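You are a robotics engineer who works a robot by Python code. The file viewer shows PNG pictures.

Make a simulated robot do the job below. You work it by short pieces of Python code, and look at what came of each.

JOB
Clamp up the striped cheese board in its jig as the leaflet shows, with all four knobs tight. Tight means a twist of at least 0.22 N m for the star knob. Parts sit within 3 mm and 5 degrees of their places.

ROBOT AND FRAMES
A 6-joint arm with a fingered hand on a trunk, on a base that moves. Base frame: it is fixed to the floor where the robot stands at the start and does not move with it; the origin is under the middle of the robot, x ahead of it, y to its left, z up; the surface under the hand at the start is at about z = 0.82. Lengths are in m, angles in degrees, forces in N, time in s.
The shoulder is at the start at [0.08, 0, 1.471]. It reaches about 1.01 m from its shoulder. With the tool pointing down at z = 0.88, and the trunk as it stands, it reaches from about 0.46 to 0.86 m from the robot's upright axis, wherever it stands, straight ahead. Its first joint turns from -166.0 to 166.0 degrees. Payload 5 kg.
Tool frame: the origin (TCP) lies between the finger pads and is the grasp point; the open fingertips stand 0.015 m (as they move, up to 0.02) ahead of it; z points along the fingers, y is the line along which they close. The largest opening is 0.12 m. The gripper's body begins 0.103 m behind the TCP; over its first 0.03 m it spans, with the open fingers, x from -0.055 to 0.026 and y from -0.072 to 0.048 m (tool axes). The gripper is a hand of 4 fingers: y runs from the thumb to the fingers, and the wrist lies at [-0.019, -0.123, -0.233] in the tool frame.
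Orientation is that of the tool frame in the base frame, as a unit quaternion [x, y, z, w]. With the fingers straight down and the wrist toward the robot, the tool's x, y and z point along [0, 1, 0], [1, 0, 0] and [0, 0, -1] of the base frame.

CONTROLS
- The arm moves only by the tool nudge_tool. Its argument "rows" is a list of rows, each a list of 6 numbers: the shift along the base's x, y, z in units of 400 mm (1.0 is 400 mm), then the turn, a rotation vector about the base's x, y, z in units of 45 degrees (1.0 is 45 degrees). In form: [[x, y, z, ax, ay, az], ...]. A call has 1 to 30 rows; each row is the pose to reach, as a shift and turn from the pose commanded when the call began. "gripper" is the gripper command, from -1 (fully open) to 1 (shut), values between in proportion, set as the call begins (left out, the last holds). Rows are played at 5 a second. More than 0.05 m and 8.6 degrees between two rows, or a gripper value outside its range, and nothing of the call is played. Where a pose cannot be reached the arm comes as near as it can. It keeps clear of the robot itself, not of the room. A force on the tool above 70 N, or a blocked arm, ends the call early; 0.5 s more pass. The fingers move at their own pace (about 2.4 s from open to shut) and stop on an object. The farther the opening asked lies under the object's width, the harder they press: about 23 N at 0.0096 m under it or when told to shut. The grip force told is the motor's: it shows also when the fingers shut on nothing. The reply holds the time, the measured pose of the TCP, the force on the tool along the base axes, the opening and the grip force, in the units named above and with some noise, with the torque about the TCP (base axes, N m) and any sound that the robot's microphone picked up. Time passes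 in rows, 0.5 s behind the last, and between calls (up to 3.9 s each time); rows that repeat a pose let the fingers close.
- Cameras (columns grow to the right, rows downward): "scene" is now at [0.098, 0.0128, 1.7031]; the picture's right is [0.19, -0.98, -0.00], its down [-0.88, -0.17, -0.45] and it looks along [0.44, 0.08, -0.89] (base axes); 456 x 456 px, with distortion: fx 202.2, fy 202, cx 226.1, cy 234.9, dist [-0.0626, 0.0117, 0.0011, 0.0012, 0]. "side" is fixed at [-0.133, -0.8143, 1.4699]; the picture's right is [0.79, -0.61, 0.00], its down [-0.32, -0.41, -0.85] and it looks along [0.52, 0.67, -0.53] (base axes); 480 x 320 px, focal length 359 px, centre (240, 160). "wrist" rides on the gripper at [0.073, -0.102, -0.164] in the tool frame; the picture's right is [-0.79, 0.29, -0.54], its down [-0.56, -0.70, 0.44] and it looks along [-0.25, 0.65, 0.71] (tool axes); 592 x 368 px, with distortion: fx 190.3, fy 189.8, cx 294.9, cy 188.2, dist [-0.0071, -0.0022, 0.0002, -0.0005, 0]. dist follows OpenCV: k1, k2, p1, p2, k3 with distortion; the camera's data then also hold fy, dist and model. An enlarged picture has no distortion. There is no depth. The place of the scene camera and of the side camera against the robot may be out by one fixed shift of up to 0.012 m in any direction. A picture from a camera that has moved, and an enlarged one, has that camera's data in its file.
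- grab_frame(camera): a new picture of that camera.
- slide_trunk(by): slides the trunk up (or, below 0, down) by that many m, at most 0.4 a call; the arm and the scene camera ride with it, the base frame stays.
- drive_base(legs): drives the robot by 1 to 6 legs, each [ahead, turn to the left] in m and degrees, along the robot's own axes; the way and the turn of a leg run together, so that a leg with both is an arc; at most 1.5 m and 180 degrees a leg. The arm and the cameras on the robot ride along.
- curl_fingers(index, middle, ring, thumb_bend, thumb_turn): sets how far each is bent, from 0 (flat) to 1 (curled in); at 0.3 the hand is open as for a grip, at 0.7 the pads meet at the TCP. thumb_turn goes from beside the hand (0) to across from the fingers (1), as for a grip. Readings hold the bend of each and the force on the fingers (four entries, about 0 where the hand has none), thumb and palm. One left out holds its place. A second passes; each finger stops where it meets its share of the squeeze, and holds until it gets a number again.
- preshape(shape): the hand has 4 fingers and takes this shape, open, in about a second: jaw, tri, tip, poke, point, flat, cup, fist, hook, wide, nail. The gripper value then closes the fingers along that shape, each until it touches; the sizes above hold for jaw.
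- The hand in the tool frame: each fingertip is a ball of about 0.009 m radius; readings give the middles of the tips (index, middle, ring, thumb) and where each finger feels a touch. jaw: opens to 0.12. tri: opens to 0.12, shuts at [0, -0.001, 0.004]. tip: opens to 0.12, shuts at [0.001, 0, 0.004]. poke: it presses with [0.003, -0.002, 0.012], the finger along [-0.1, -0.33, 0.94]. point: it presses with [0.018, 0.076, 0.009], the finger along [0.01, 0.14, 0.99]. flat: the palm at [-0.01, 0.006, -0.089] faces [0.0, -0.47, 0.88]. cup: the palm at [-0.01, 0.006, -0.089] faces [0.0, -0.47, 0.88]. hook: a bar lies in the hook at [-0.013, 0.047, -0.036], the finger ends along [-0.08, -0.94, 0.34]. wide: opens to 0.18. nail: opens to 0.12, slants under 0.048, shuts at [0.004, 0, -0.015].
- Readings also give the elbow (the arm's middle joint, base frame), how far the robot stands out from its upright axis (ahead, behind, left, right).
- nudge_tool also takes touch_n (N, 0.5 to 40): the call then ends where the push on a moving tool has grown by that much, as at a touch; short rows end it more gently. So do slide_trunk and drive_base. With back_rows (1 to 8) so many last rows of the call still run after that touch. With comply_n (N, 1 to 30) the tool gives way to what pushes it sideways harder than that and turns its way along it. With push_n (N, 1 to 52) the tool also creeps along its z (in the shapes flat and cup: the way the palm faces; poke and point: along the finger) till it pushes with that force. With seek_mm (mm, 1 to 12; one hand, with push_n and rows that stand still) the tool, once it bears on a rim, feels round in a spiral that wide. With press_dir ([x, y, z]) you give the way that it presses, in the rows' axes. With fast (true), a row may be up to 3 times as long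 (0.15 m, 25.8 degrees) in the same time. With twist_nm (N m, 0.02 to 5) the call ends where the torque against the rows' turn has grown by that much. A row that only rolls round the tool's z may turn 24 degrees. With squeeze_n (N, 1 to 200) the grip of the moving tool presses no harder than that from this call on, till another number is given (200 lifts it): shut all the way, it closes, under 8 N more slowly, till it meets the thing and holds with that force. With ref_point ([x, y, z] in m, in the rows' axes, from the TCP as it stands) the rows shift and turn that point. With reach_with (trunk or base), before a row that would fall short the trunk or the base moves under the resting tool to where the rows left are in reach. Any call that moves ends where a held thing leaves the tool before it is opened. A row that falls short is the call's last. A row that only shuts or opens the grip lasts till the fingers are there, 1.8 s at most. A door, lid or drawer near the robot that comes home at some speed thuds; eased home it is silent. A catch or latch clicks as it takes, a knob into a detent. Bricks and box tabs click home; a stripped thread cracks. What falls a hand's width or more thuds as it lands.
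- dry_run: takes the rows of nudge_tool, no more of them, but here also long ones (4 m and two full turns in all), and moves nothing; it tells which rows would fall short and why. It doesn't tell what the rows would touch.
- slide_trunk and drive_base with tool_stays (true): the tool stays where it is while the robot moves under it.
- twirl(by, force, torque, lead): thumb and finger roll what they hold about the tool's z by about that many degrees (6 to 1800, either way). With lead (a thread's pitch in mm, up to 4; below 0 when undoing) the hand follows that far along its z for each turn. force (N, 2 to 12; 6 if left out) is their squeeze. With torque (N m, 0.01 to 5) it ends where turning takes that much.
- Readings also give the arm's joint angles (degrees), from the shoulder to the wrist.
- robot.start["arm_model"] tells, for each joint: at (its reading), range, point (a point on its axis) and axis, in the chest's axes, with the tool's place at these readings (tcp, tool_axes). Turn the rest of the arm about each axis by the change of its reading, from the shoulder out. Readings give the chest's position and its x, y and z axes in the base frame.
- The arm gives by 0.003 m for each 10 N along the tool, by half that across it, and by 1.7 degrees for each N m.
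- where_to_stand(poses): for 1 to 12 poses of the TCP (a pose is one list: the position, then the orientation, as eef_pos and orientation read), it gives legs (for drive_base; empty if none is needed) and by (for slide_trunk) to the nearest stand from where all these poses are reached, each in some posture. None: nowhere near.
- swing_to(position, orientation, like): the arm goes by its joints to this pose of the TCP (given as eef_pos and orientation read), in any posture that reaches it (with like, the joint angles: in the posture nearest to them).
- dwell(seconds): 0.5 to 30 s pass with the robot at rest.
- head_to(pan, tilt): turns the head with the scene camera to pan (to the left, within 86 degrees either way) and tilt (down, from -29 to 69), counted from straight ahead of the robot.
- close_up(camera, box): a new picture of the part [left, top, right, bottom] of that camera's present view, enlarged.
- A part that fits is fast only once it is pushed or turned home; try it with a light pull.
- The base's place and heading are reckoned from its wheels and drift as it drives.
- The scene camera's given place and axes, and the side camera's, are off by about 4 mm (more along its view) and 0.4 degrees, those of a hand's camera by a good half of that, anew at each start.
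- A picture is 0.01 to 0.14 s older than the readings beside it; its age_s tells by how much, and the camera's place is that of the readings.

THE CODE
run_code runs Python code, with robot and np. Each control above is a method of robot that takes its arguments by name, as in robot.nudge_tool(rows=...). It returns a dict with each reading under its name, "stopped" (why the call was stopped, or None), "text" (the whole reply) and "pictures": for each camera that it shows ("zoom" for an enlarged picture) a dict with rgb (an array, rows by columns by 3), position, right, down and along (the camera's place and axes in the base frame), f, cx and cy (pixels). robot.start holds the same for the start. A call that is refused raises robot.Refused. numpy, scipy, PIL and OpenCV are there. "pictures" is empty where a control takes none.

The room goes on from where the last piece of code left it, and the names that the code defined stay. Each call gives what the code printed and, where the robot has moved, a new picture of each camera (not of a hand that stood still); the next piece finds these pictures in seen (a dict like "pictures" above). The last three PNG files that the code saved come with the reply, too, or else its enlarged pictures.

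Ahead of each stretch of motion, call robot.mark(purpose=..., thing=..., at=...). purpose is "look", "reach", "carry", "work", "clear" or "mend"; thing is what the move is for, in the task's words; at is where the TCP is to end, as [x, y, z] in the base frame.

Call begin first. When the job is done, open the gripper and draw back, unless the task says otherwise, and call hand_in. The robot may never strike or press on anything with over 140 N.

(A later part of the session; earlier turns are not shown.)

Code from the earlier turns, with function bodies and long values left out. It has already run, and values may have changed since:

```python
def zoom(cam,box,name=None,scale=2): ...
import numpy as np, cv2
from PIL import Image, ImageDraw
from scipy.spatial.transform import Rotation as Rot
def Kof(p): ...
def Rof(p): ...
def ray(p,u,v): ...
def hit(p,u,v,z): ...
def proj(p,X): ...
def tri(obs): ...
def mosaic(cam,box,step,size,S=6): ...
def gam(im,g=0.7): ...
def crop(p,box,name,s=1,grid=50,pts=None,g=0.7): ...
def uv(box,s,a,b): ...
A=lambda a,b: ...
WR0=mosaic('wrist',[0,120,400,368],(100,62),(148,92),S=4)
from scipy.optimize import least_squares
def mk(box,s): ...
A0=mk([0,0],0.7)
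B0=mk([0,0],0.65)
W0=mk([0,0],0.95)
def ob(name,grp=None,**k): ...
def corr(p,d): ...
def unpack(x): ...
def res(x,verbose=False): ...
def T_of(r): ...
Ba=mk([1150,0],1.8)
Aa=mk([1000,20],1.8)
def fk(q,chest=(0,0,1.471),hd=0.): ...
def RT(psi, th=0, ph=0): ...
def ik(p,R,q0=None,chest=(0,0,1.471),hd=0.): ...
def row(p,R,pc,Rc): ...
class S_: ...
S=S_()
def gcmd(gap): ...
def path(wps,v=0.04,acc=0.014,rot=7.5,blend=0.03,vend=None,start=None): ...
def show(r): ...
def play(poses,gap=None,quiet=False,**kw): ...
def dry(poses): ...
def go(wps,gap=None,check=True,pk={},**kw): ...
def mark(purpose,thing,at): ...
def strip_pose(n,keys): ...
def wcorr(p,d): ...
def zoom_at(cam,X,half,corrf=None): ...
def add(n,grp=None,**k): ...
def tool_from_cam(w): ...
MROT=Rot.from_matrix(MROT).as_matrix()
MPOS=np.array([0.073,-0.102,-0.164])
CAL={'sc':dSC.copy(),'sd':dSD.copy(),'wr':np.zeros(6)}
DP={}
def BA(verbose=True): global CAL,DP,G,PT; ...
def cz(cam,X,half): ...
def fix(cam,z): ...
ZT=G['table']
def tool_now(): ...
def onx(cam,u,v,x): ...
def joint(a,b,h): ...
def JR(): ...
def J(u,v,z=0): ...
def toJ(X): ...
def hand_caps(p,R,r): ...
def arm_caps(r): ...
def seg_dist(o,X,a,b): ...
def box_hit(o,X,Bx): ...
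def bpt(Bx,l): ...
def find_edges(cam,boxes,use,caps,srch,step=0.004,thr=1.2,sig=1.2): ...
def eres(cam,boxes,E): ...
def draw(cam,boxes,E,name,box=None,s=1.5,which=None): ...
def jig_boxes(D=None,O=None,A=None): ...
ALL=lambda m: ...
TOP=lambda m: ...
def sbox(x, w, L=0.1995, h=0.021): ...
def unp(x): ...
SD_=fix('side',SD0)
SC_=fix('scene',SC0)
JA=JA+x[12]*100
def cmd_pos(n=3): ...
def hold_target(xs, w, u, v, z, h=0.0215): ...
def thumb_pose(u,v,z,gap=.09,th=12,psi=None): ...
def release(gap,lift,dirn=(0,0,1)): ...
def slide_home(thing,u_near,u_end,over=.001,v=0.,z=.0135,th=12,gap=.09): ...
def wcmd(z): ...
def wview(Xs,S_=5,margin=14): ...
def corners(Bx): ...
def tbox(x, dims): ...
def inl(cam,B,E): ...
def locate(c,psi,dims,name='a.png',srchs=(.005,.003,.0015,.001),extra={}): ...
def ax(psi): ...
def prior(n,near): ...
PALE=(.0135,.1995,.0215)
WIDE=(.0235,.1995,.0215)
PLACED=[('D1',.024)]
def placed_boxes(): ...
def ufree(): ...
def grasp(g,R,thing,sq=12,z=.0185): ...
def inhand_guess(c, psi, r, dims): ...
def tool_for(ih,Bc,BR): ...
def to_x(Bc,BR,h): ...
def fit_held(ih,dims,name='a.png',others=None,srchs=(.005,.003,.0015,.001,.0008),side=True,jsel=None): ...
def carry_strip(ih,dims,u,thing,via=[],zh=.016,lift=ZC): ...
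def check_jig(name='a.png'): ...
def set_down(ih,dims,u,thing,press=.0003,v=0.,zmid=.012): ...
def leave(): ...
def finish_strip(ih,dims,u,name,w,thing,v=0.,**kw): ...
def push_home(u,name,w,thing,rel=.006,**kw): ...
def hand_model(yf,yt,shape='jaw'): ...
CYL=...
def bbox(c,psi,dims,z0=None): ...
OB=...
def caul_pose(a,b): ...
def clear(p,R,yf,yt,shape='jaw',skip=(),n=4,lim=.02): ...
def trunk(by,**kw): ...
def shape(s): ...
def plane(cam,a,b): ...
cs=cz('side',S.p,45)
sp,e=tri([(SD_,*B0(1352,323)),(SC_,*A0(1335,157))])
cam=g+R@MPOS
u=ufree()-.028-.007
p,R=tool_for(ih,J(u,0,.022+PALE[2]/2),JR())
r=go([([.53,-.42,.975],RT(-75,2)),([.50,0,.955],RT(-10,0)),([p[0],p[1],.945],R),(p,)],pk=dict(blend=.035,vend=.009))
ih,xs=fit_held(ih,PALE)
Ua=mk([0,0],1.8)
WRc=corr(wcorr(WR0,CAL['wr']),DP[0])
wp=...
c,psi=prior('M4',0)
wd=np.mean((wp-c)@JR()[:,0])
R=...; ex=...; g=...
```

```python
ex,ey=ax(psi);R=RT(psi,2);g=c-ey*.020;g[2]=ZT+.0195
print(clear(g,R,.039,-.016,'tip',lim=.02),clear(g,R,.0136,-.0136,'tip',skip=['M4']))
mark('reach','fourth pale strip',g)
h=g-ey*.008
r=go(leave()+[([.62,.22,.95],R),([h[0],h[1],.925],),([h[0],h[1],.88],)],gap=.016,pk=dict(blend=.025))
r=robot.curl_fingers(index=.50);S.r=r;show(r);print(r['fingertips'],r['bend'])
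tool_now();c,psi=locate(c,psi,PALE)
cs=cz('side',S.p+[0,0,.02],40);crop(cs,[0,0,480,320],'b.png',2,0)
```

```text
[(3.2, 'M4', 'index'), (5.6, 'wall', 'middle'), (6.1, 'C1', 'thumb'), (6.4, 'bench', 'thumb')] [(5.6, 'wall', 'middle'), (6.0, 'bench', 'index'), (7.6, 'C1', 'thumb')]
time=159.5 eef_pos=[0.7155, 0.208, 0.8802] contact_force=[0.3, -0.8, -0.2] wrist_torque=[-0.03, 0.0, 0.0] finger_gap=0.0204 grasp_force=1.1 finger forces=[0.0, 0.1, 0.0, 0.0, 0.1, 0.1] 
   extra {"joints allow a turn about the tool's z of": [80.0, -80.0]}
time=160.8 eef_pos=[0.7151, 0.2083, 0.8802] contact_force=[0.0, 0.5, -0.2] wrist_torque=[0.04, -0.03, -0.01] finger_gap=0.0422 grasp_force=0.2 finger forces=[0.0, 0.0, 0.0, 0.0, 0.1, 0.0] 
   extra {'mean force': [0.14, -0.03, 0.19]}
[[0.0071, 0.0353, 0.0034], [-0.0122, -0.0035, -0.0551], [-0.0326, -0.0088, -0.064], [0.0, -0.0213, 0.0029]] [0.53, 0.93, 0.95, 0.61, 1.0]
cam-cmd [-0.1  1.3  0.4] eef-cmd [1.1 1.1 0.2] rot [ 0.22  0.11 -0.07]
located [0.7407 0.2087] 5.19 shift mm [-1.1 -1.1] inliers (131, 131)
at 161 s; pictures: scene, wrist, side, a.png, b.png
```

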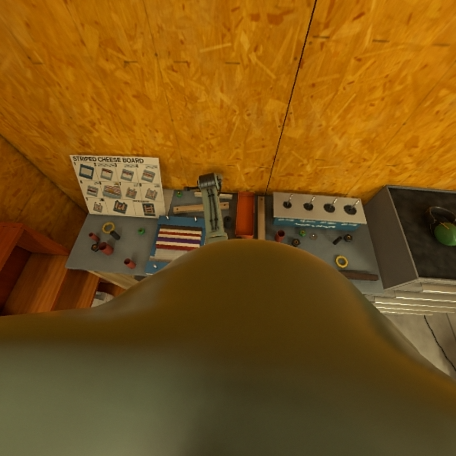

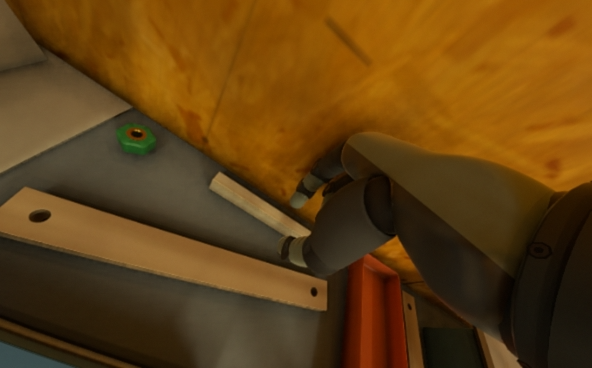

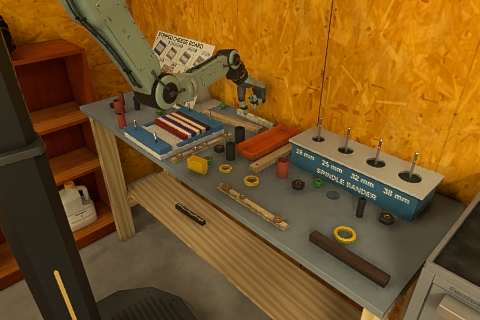

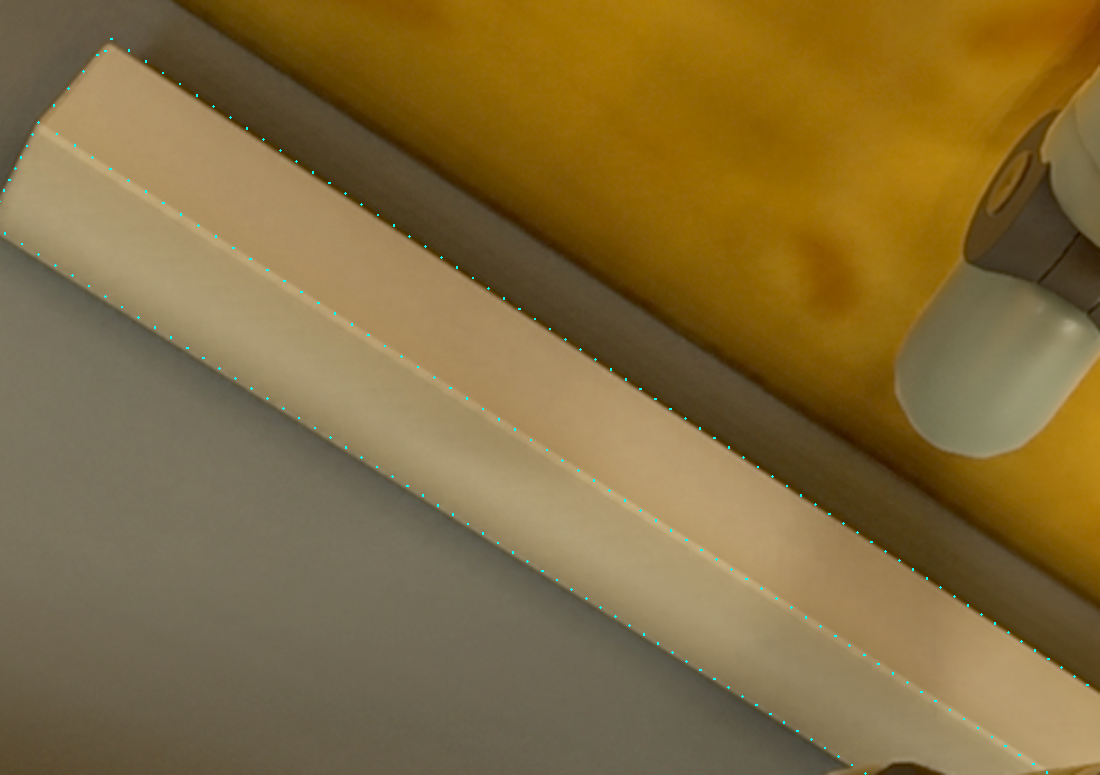

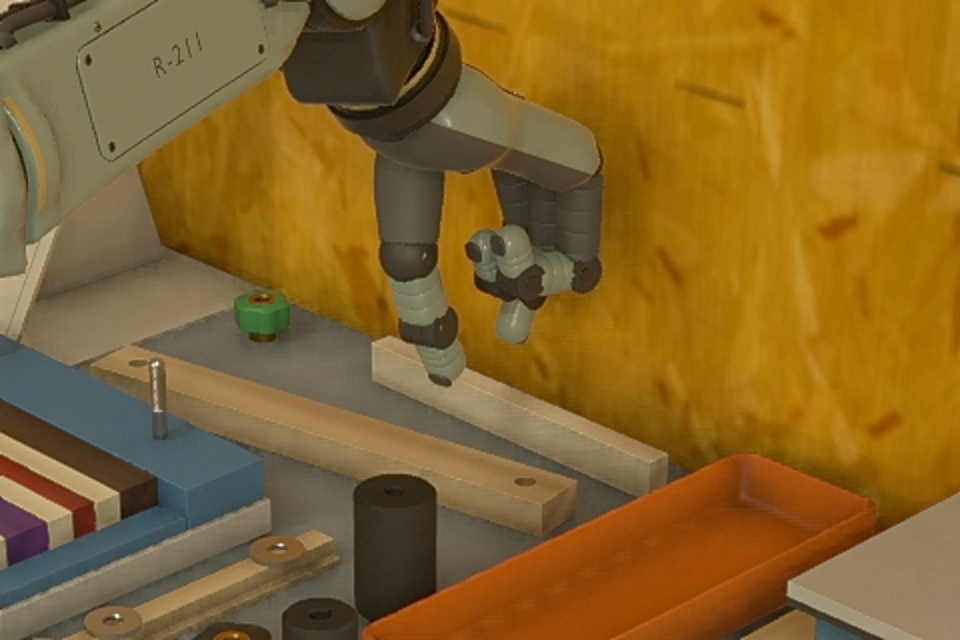

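```python
ex,ey=ax(psi);R=RT(psi,2);g=c-ey*.0185-ex*.002;g[2]=ZT+.020
a=(g+[0,0,.026],R)
r=play(path([a],v=.008,acc=.004)+path([(g,R)],v=.005,acc=.004,start=a),touch_n=4);print(r['fingertips'])
if r['stopped'] or max(r['finger forces'])>1: raise RuntimeError('touch')
mark('work','fourth pale strip',g)
r=robot.curl_fingers(index=.66);S.r=r;show(r);print(r['fingertips'],r['bend'])
r=play([(S.p,S.R)],gap=0.,squeeze_n=14);print(r['fingertips'])
c2,psi2=locate(c-ey*.0185,psi,PALE,srchs=(.008,.005,.003,.0015,.001))
```

```text
time=162.2 eef_pos=[0.7195, 0.2056, 0.8686] contact_force=[-5.4, -0.4, -1.0] wrist_torque=[-0.04, -0.21, 0.11] finger_gap=0.047 grasp_force=2.8 finger forces=[5.0, 0.1, 0.0, 0.0, 0.1, 0.1] STOP:stopped in row 4: the force on the tool changed by as much as was asked; the commanded pose now lies on the row's line, as far along as the tool got
   extra {'touch': [[0.0113, 0.0625, -0.0427], None, None, None], "joints allow a turn about the tool's z of": [70.0, -80.0], 'stopped in row 4': "the force on the tool changed by as much as was asked; the commanded pose now lies on the row's line, as far along as the tool got"}
[[0.0084, 0.0396, 0.0049], [-0.0122, -0.0035, -0.0551], [-0.0326, -0.0088, -0.064], [0.0, -0.0213, 0.0029]]
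Traceback (most recent call last):
  File "code59", line 5, in <module>
    if r['stopped'] or max(r['finger forces'])>1: raise RuntimeError('touch')
                                                  ^^^^^^^^^^^^^^^^^^^^^^^^^^^
RuntimeError: touch
at 162 s; pictures: scene, wrist, side
```

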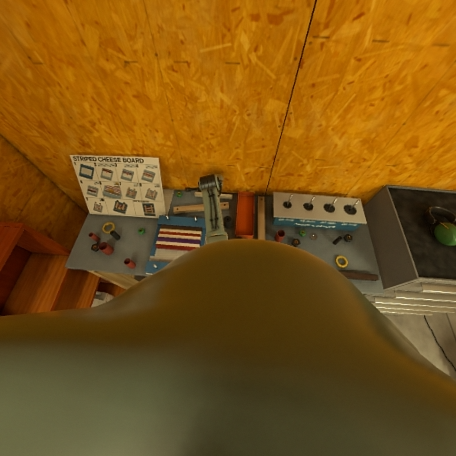

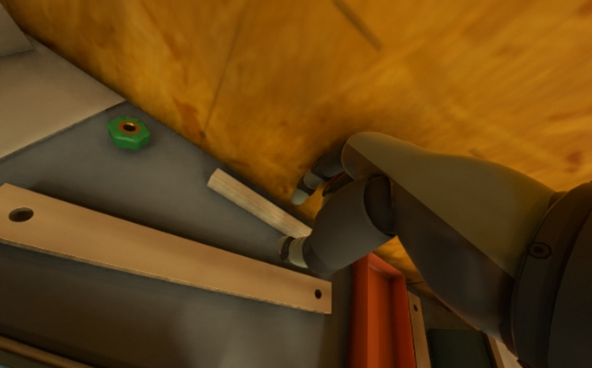

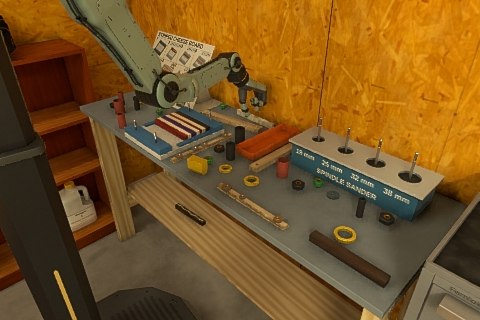

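```python
S.p=cmd_pos();S.R=R;print(S.p)
R7=RT(psi,7.5);tipi=np.array([.0084,.0396,.0049])
ft=c+ey*.0182+ex*.006;ft[2]=ZT+.0168
g=ft-R7@tipi;print(g,(g-c)@ey,'pip',(g+R7@[.011,.0625,-.043]-c)@ey,'thumb',g+R7@[0,-.011,.003]-[0,0,ZT])
print(clear(g,R7,.0396,-.011,'tip',lim=.02))
mark('mend','fourth pale strip',g)
r=play(path([(g+[0,0,.025]-ey*.001,R7)],v=.008,acc=.004,rot=3))
r=robot.curl_fingers(thumb_bend=.69);S.r=r;show(r);print(r['fingertips'],r['bend'])
mark('reach','fourth pale strip',g)
r=play(path([(g,R7)],v=.005,acc=.004),touch_n=4);print(r['fingertips'])
```

```text
[0.7226 0.2049 0.8698]
[0.7193 0.2044 0.8379] -0.02170079485228114 pip 0.0346518827181198 thumb [0.7089 0.2034 0.0121]
[(0.5, 'M4', 'index'), (2.3, 'C1', 'thumb'), (2.6, 'bench', 'thumb'), (11.0, 'wall', 'index')]
time=163.1 eef_pos=[0.719, 0.2042, 0.8629] contact_force=[0.5, 0.6, 0.0] wrist_torque=[-0.03, 0.0, -0.01] finger_gap=0.0489 grasp_force=0.0 finger forces=[0.1, 0.0, 0.0, 0.1, 0.1, 0.0] 
   extra {"joints allow a turn about the tool's z of": [80.0, -90.0]}
time=164.1 eef_pos=[0.7189, 0.2047, 0.8629] contact_force=[0.3, 1.2, -0.4] wrist_torque=[0.01, 0.03, 0.02] finger_gap=0.0383 grasp_force=0.2 finger forces=[0.0, 0.0, 0.1, 0.0, 0.0, 0.0] 
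   extra {'mean force': [0.0, -0.23, -0.39]}
[[0.0068, 0.0424, 0.004], [-0.0122, -0.0035, -0.0551], [-0.0326, -0.0088, -0.064], [0.0007, -0.011, 0.0035]] [0.49, 0.93, 0.95, 0.69, 1.0]
time=165.8 eef_pos=[0.7177, 0.2045, 0.8373] contact_force=[-0.6, -0.6, 0.1] wrist_torque=[-0.02, 0.01, 0.03] finger_gap=0.0384 grasp_force=0.4 finger forces=[0.0, 0.1, 0.0, 0.0, 0.5, 0.1] 
   extra {'touch': [None, None, None, [0.005, -0.0151, 0.0154]], "joints allow a turn about the tool's z of": [70.0, -80.0]}
[[0.0068, 0.0424, 0.004], [-0.0122, -0.0035, -0.0551], [-0.0326, -0.0088, -0.064], [0.0007, -0.011, 0.0035]]
at 166 s; pictures: scene, wrist, side
```

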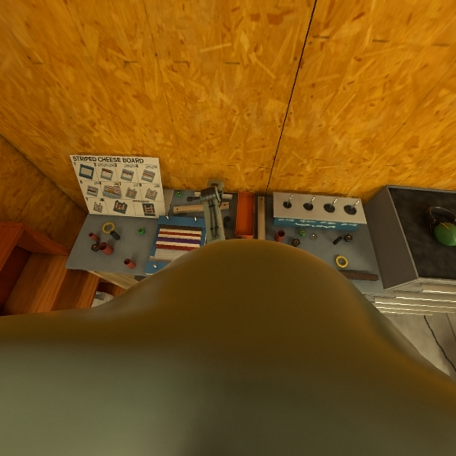

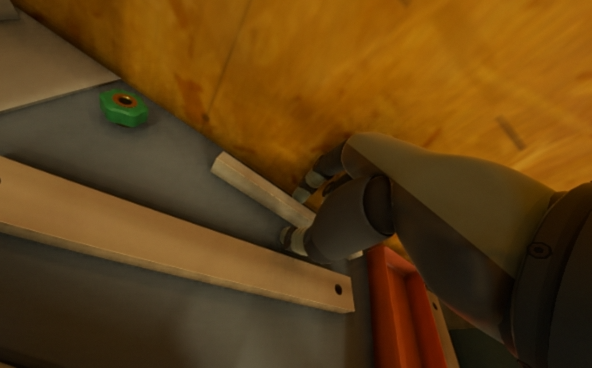

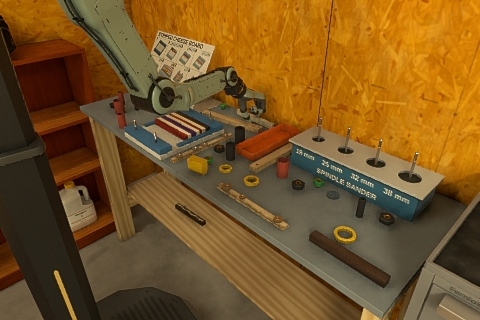

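```python
mark('work','fourth pale strip',g)
r=robot.curl_fingers(index=.61);S.r=r;show(r);print(r['fingertips'],r['bend'])
g2=g+ey*.003;g2[2]=ZT+.0205
r=play([(g2,RT(psi,3))]*2)
r=play([(S.p,S.R)],gap=0.,squeeze_n=14);print(r['fingertips'])
c2,psi2=locate(c-ey*.0185,psi,PALE,srchs=(.008,.005,.003,.0015,.001))
```

```text
time=167.1 eef_pos=[0.7177, 0.2048, 0.8376] contact_force=[0.9, 0.1, 1.0] wrist_torque=[0.05, -0.02, 0.01] finger_gap=0.0214 grasp_force=0.1 finger forces=[0.1, 0.0, 0.1, 0.1, 0.9, 0.0] 
   extra {'mean force': [-0.06, -0.09, 0.31], 'touch': [None, None, None, [0.0049, -0.0151, 0.0168]]}
[[0.0078, 0.0249, 0.0049], [-0.0122, -0.0035, -0.0551], [-0.0326, -0.0088, -0.064], [0.0009, -0.0115, 0.0039]] [0.59, 0.93, 0.95, 0.69, 1.0]
time=168.1 eef_pos=[0.7218, 0.2054, 0.8407] contact_force=[-0.1, 0.0, -0.4] wrist_torque=[0.02, 0.03, 0.01] finger_gap=0.0204 grasp_force=0.1 finger forces=[0.0, 0.0, 0.0, 0.0, 0.0, 0.1] 
   extra {"joints allow a turn about the tool's z of": [60.0, -70.0]}
time=169.4 eef_pos=[0.7218, 0.2054, 0.8404] contact_force=[-0.2, 0.8, -0.8] wrist_torque=[0.01, -0.01, -0.02] finger_gap=0.0114 grasp_force=14.0 finger forces=[11.6, 0.1, 0.0, 0.0, 11.4, 0.1] 
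   extra {'mean force': [-0.17, 0.06, 0.26], 'touch': [[0.0006, 0.0144, 0.0043], None, None, [0.0004, -0.0003, 0.0041]], "joints allow a turn about the tool's z of": [60.0, -70.0]}
[[0.0016, 0.0202, 0.005], [-0.0113, -0.0031, -0.0628], [-0.0332, -0.0082, -0.0721], [-0.0003, -0.0071, 0.0031]]
located [0.7299 0.2076] 9.79 shift mm [7.6 0.5] inliers (98, 99)
at 169 s; pictures: scene, wrist, side, a.png
```

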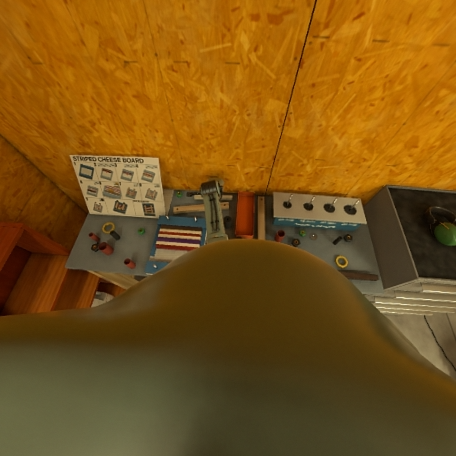

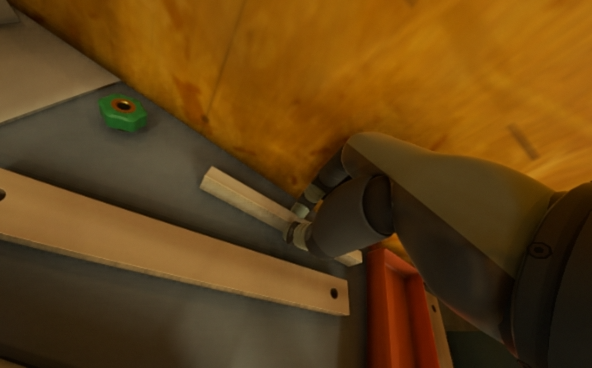

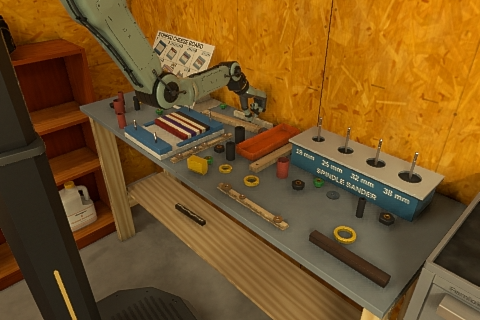

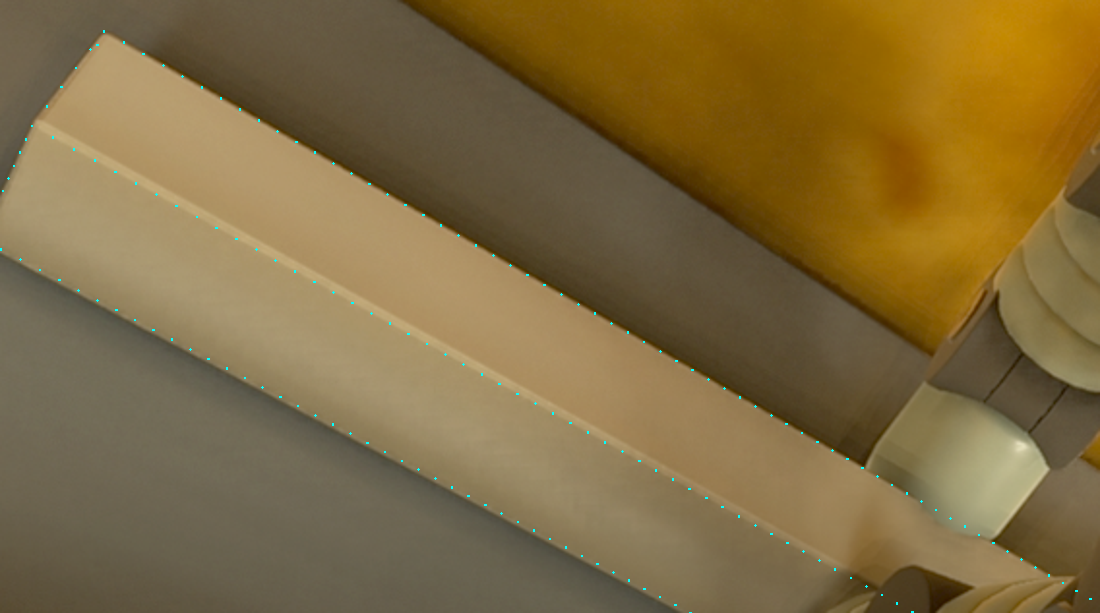

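```python
ih=inhand_guess(c2,psi2,r,PALE);print(ih)
u=ufree()-.027-.007
p,R=tool_for(ih,J(u,0,.024+PALE[2]/2),JR());print(R[:,1])
mark('carry','fourth pale strip',p-[0,0,.024])
r=go([(S.p-ey*.025+[0,0,.105],),([p[0],p[1],.945],R),(p,)],pk=dict(blend=.025,vend=.009));print(r['fingertips'],r['bend'])
OB.pop('M4')
ih,xs=fit_held(ih,PALE);tool_now();print(ih)
```

```text
(array([0.0023, 0.0073, 0.0101]), array([[ 0.0802,  0.9968,  0.    ],
       [ 0.9954, -0.0801,  0.0523],
       [ 0.0522, -0.0042, -0.9986]]))
[0.9984 0.0216 0.0523]
time=173.1 eef_pos=[0.3604, 0.2982, 0.8832] contact_force=[0.7, -0.8, 0.1] wrist_torque=[0.02, -0.03, 0.01] finger_gap=0.0137 grasp_force=14.0 finger forces=[11.8, 0.0, 0.1, 0.0, 11.9, 0.0] 
   extra {'touch': [[0.0016, 0.0143, 0.0047], None, None, [0.0006, 0.0001, 0.0026]], "joints allow a turn about the tool's z of": [50.0, -150.0]}
[[0.0021, 0.02, 0.0037], [-0.011, -0.0017, -0.0697], [-0.0334, -0.0047, -0.0778], [-0.0003, -0.0071, 0.0031]] [0.62, 1.0, 1.0, 0.71, 1.0]
held u,v,z [-150.3    0.3   26. ] yaw,pitch,roll [1.93 0.23 4.75] cam [-0.  -0.8  6.6  0.7  9.9 -3.9] inl (237, 298) (159, 160) (117, 130)
cam-cmd [ 2.5 -0.  -0.6] eef-cmd [ 0.9  0.6 -0.1] rot [ 0.11  0.   -0.28]
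(array([0.0025, 0.0075, 0.0081]), array([[ 0.1135,  0.9935,  0.0026],
       [ 0.9844, -0.1129,  0.135 ],
       [ 0.1344, -0.0128, -0.9908]]))
at 173 s; pictures: scene, wrist, side, a.png
```

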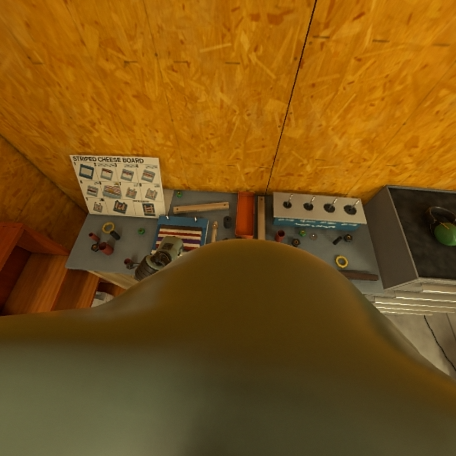

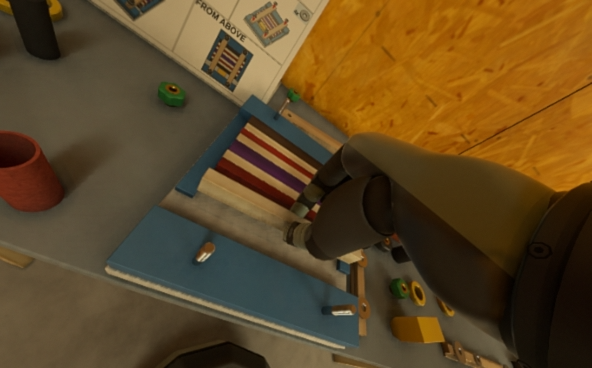

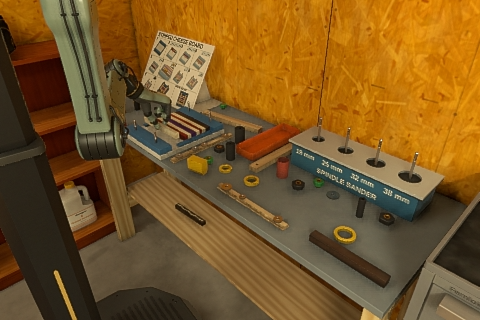

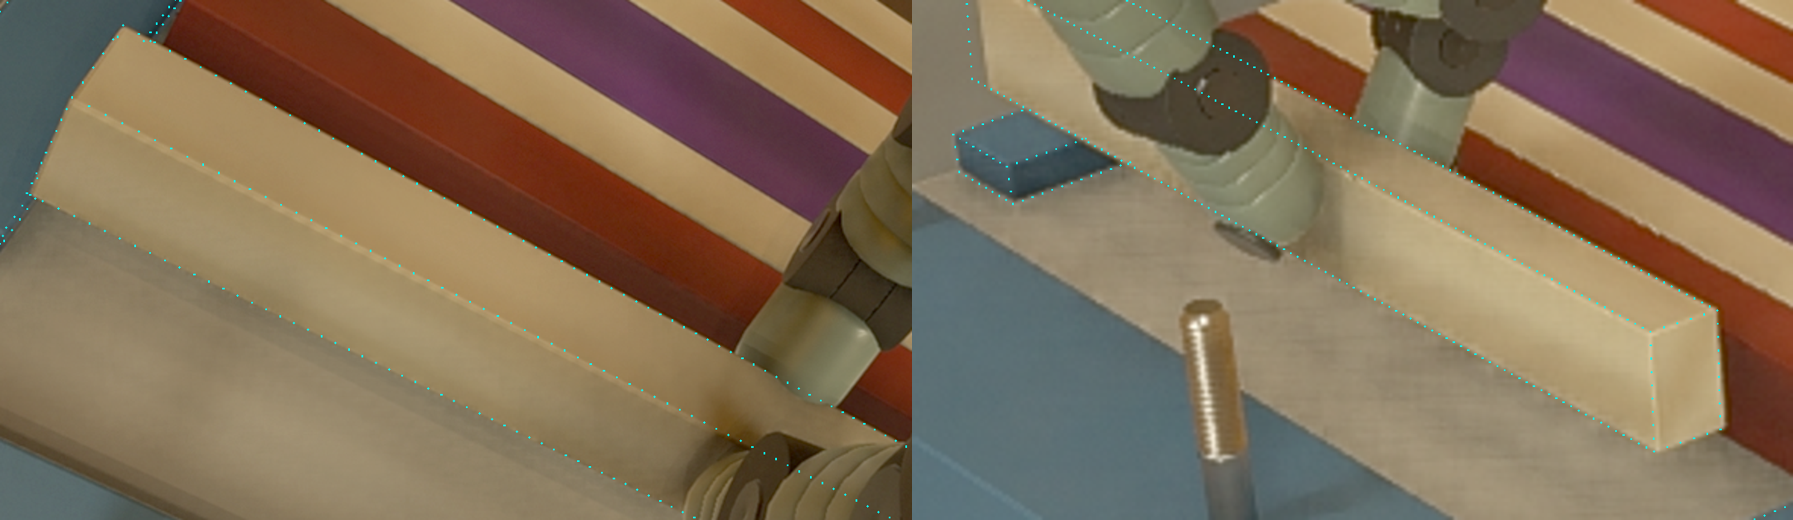

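```python
def wmix(z):
    q=wcmd(z);f=fix('wrist',z);pc,Rc=tool_from_cam(z);pe,Re=T_of(S.r)
    # measured rotation; position: mean of commanded and the two readings
    Rm=Rot.from_matrix(np.array([Rc,Re])).mean().as_matrix();pm=(S.p+pc+pe)/3
    o=dict(z);R=Rm@MROT.T;o['position']=pm+Rm@MPOS;o['right'],o['down'],o['along']=R.T
    return wcorr(o,CAL['wr'])
JV=[]
def sheet(ims,name,h=520):
    ims=[i.resize((int(i.width*h/i.height),h)) for i in ims];o=Image.new('RGB',(sum(i.width for i in ims),h));k=0
    for i in ims:o.paste(i,(k,0));k+=i.width
    o.save(name)
def drawim(*a,**k):
    import os
    draw(a[0],a[1],a[2],'/tmp/t.png',**k);return Image.open('/tmp/t.png').copy()
def fit_held(ih,dims,name='a.png',srchs=(.004,.003,.002,.0012,.0008),others=None,extra_pts=None):
    cl,Rl=ih;xs=to_x(S.p+S.R@cl,S.R@Rl,dims[2]);x=np.r_[xs,np.zeros(6)];x0=x.copy()
    sg=np.r_[.005,.005,.003,.05,.03,.05,[.001]*3,[.002]*3]
    Bj=jig_boxes();Pb=placed_boxes();Bj.update(Pb);Bj.update(others or {})
    B0=dict(Bj,s=sbox(xs,*dims))
    cw=wmix(wview(np.r_[corners(B0['s']),[J(-.22,.11,0),J(-.19,-.11,0),J(.03,.12,.02)]]))
    cs=cz('side',B0['s'][0],29);caps=hand_caps(S.p,S.R,S.r);ac=arm_caps(S.r)
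    use={k:ALL for k in('ff','nf','rl','rr')};use.update({k:(lambda m:m[2]>0 and m[0]<0) for k in Pb})
    for srch in srchs:
        B=dict(Bj,s=sbox(x[:6],*dims));c1=corr(cw,x[6:])
        Ej=find_edges(c1,B,use,caps,min(srch,.003),step=.004)
        Ew=find_edges(c1,B,{'s':ALL},caps,srch,step=.002);Es=find_edges(cs,B,{'s':ALL},caps+ac,srch,step=.002)
        def f(x):
            B=dict(Bj,s=sbox(x[:6],*dims));c1=corr(cw,x[6:])
            return np.r_[eres(c1,B,Ej),eres(c1,B,Ew),.5*eres(cs,B,Es),(x-x0)/sg*2]
        x=least_squares(f,x,loss='soft_l1' if srch>.0025 else 'cauchy',x_scale=.001,max_nfev=20).x
    B=dict(Bj,s=sbox(x[:6],*dims));c1=corr(cw,x[6:]);JV.append((cw,c1,S.p.copy(),S.R.copy()))
    sheet([drawim(c1,B,Ew+Ej,which=['s','rl','rr','ff','nf']),drawim(cs,B,Es,which=['s','rl','rr'])],name,600)
    print('held u,v,z',(x[:3]*1000).round(1),'yaw,pitch,roll',np.degrees(x[3:6]).round(2),'cam',(x[6:]*1000).round(1),'inl',inl(c1,B,Ej),inl(c1,B,Ew),inl(cs,B,Es))
    Bs=B['s'];return (S.R.T@(Bs[0]-S.p),S.R.T@Bs[1]),x[:6]
ih,xs=fit_held((ih[0]+[-.001,0,.0015],ih[1]),PALE)
```

```text
held u,v,z [-147.9    1.    23.7] yaw,pitch,roll [ 1.06 -0.59  4.33] cam [ 0.6 -0.3  2.6  0.6  3.1  0.4] inl (465, 515) (160, 160) (174, 191)
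at 173 s; pictures: t.png, a.png
```

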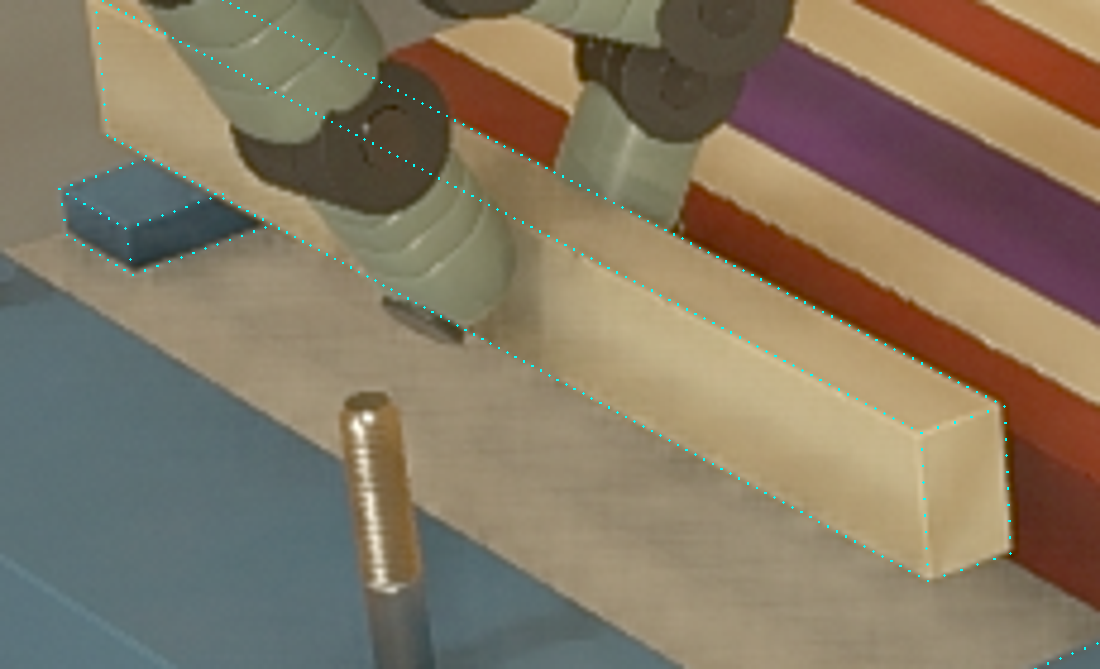

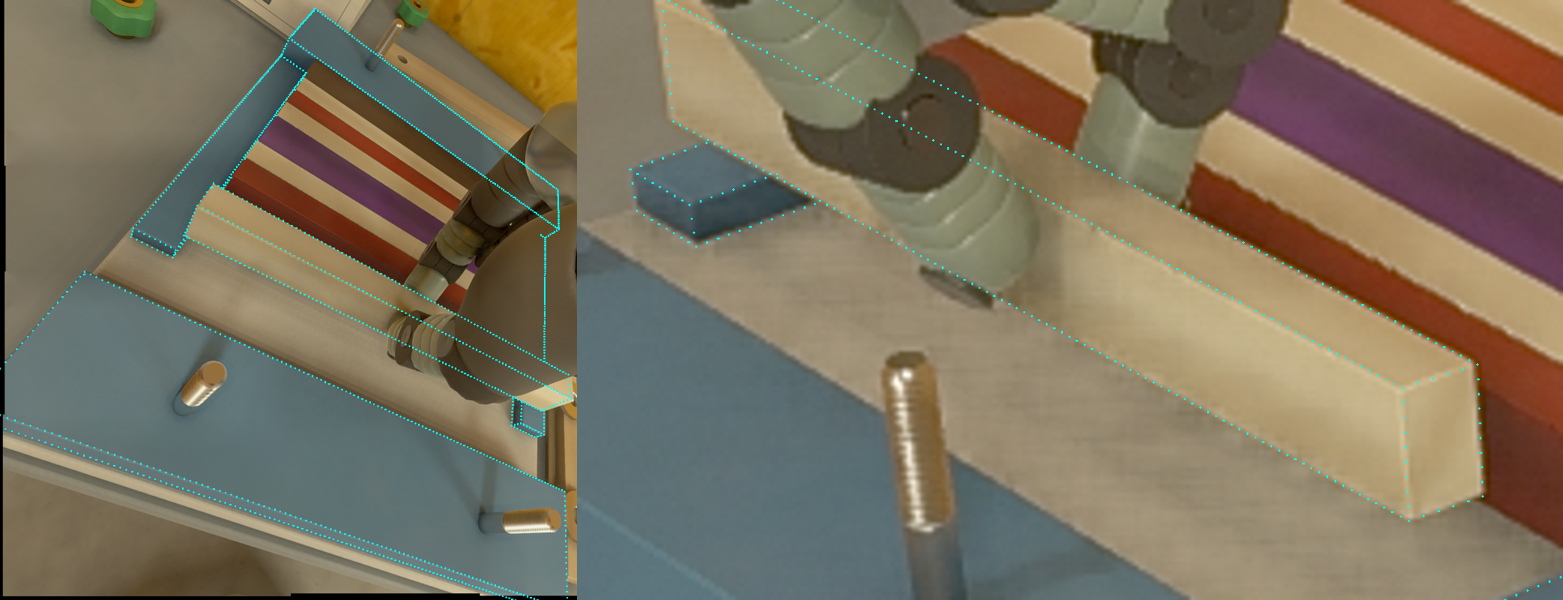

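```python
import os
os.remove('/tmp/t.png')
def drawim(*a,**k):
    import io
    class B_(io.BytesIO): name='x.bmp'
    b=B_();draw(a[0],a[1],a[2],b,**k);b.seek(0);return Image.open(b).copy()
u=ufree()-.026-.007
r=set_down(ih,PALE,u,'fourth pale strip',v=0.,zmid=.014)
if r['stopped'] or r['contact_force'][2]>3 or np.abs(r['wrist_torque'][:2]).max()>.15: raise RuntimeError('did not go down freely')
mark('work','fourth pale strip',thumb_pose(ufree()-.023,0,.0135)[0])
r=robot.curl_fingers(index=.585,thumb_bend=.675);S.r=r;show(r);print(r['fingertips'],r['bend'])
if max(r['finger forces'])>2.5: raise RuntimeError('still pressing')
r=play(path([(S.p+[0,0,.026],)],v=.015,acc=.008))
r=slide_home('fourth pale strip',u-.007+.001,ufree()-.014);PLACED.append(('M4',.014));check_jig()
```

```text
time=175.7 eef_pos=[0.3587, 0.2971, 0.8581] contact_force=[0.0, 0.2, -0.4] wrist_torque=[-0.01, 0.0, 0.04] finger_gap=0.0137 grasp_force=14.0 finger forces=[11.5, 0.0, 0.0, 0.1, 11.5, 0.0] 
   extra {'touch': [[0.0018, 0.0147, 0.0046], None, None, [0.0013, 0.0001, 0.0035]], "joints allow a turn about the tool's z of": [60.0, -160.0]}
time=177.0 eef_pos=[0.3585, 0.2972, 0.8592] contact_force=[2.1, 0.9, 3.3] wrist_torque=[0.01, 0.11, 0.0] finger_gap=0.0255 grasp_force=2.5 finger forces=[0.0, 0.0, 0.1, 0.1, 4.0, 0.0] 
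   extra {'mean force': [1.2, 0.47, 1.2], 'touch': [None, None, None, [-0.0008, -0.0277, -0.0037]]}
[[0.0046, 0.0258, 0.0039], [-0.011, -0.0017, -0.0697], [-0.0334, -0.0047, -0.0778], [-0.0006, -0.0138, 0.0039]] [0.58, 1.0, 1.0, 0.68, 1.0]
Traceback (most recent call last):
  File "code64", line 13, in <module>
    if max(r['finger forces'])>2.5: raise RuntimeError('still pressing')
                                    ^^^^^^^^^^^^^^^^^^^^^^^^^^^^^^^^^^^^
RuntimeError: still pressing
at 177 s; pictures: scene, wrist, side
```

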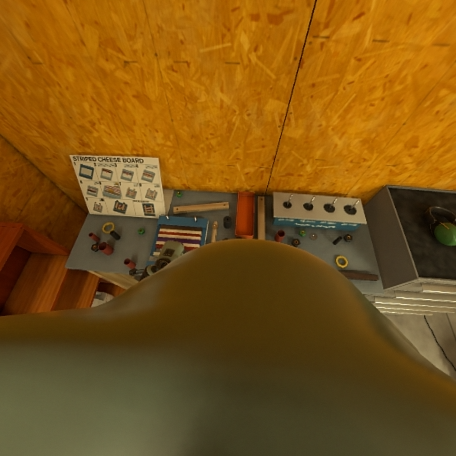

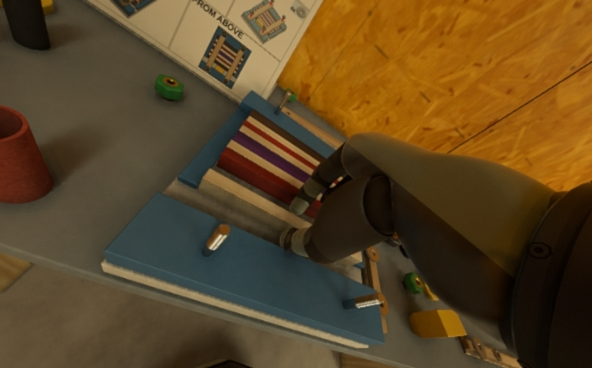

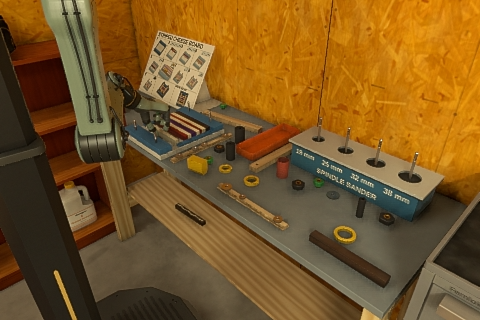

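```python
r=play(path([(S.p+JR()@[.001,0,.026],)],v=.015,acc=.008))
cs=cz('side',J(-.15,0,.02),29);crop(cs,[0,0,480,320],'b.png',1.6,0)
r=slide_home('fourth pale strip',u-.007+.001,ufree()-.014);PLACED.append(('M4',.014));check_jig()
```

```text
time=178.1 eef_pos=[0.3586, 0.2974, 0.8838] contact_force=[-0.3, 0.0, -1.0] wrist_torque=[0.02, 0.0, -0.03] finger_gap=0.0274 grasp_force=0.1 finger forces=[0.0, 0.0, 0.0, 0.0, 0.0, 0.1] 
   extra {"joints allow a turn about the tool's z of": [50.0, -150.0]}
time=181.4 eef_pos=[0.4308, 0.3059, 0.8671] contact_force=[-1.1, -0.2, -0.6] wrist_torque=[-0.05, 0.01, 0.04] finger_gap=0.0942 grasp_force=0.0 finger forces=[0.0, 0.0, 0.0, 0.1, 1.2, 0.0] 
   extra {'touch': [None, None, None, [-0.0002, -0.0481, 0.0057]], "joints allow a turn about the tool's z of": [80.0, -160.0]}
6 9 [[0.0002, 0.0546, 0.0053], [-0.0107, -0.0042, -0.0555], [-0.0326, -0.008, -0.0651], [-0.0007, -0.0561, 0.0037]] thumb [-139.8   -0.7   13.5]
at 181 s; pictures: scene, wrist, side, b.png, a.png
```

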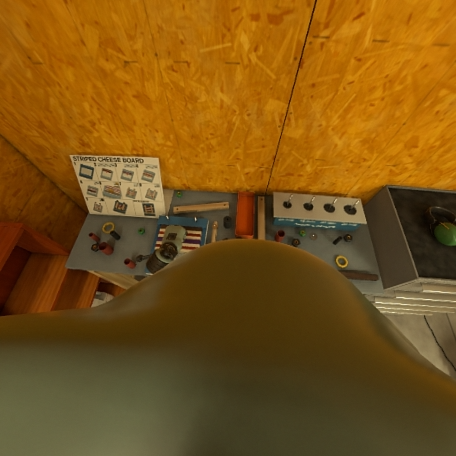

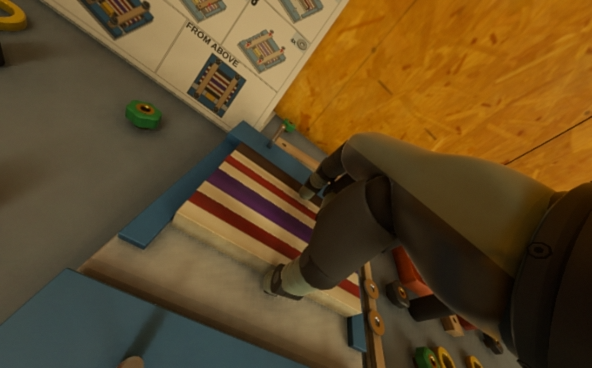

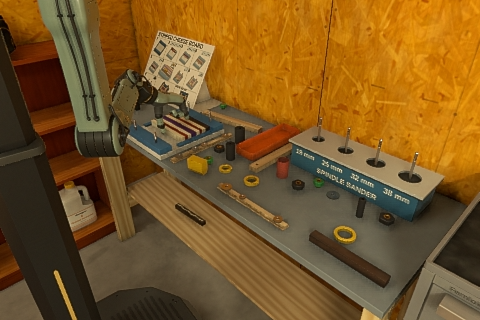

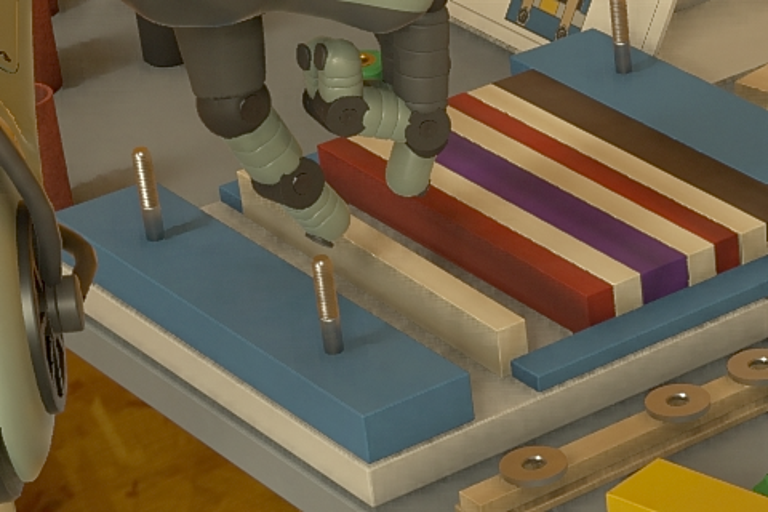

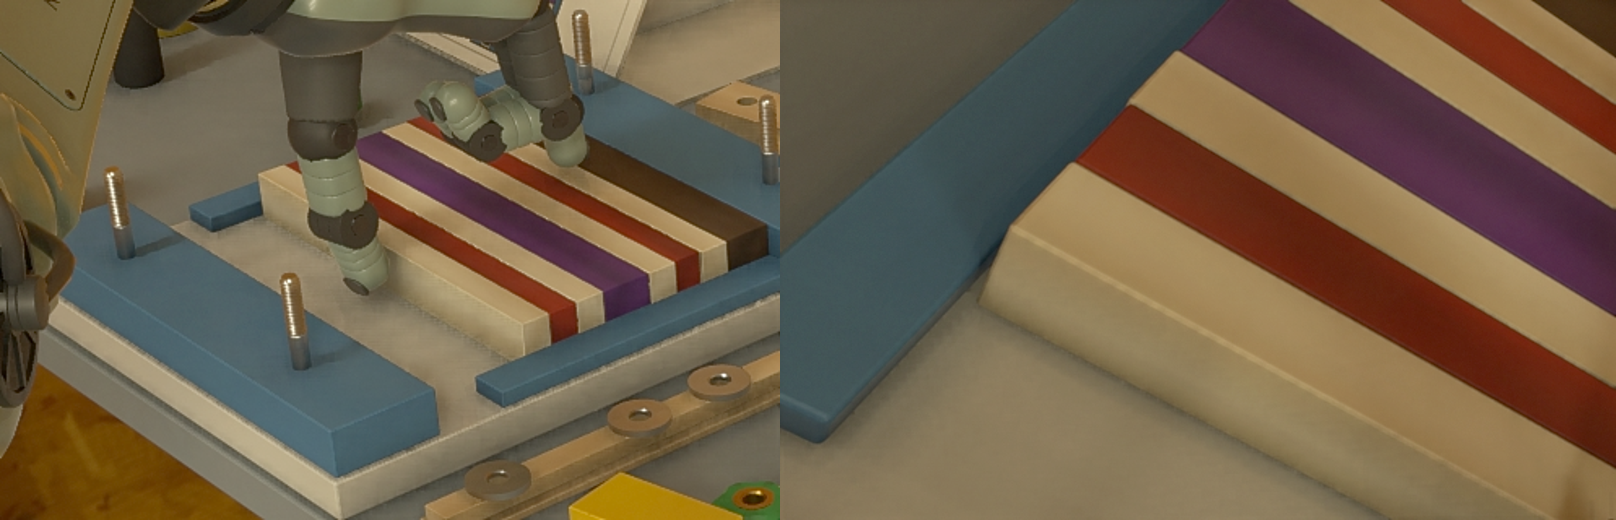

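```python
c,psi=prior('D2',0);ex,ey=ax(psi);g=c.copy();g[2]=ZT+.0205
print(c,psi,clear(g,RT(psi),.028,-.028,'tip',skip=['D2']))
mark('reach','second dark strip',g)
r=go(leave()+[([.50,0,.945],RT(5,2)),([g[0],g[1],.935],RT(psi)),([g[0],g[1],ZT+.06],)],gap=.038,pk=dict(blend=.03))
tool_now()
def locate(c,psi,dims,name='a.png',srchs=(.005,.003,.0015,.001),extra={},side=False):
    x=np.array([c[0],c[1],np.radians(psi)]);x0=x.copy()
    cw=wmix(wview(corners(tbox(x,dims))));caps=hand_caps(S.p,S.R,S.r)
    for srch in srchs:
        B=dict(s=tbox(x,dims),**extra);E=find_edges(cw,B,{'s':TOP},caps,srch,step=.002)
        x=least_squares(lambda x:np.r_[eres(cw,dict(s=tbox(x,dims)),E),(x-x0)/[.01,.01,.1]],x,loss='cauchy',x_scale=.001).x
    B=dict(s=tbox(x,dims));sheet([drawim(cw,B,E)],name,480)
    print('located',x[:2],round(np.degrees(x[2]),2),'shift mm',((x-x0)[:2]*1000).round(1),'inliers',inl(cw,B,E))
    return np.array([x[0],x[1],ZT]),np.degrees(x[2])
c0=c.copy();c,psi=locate(c,psi,WIDE)
```

```text
[ 0.4256 -0.4991  0.8425] 5.3021845485319545 [(6.5, 'bench', 'index')]
time=187.0 eef_pos=[0.4252, -0.4991, 0.8812] contact_force=[1.1, 0.5, 0.0] wrist_torque=[0.01, -0.02, 0.04] finger_gap=0.0384 grasp_force=0.1 finger forces=[0.0, 0.0, 0.0, 0.0, 0.1, 0.0] 
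   extra {"joints allow a turn about the tool's z of": [180.0, -40.0]}
cam-cmd [ 0.6 -0.3 -0.8] eef-cmd [-0.4 -0.  -0.2] rot [ 0.51 -0.15 -0.54]
located [ 0.4238 -0.4991] 5.21 shift mm [-1.8 -0.1] inliers (121, 121)
at 187 s; pictures: scene, wrist, side, a.png
```

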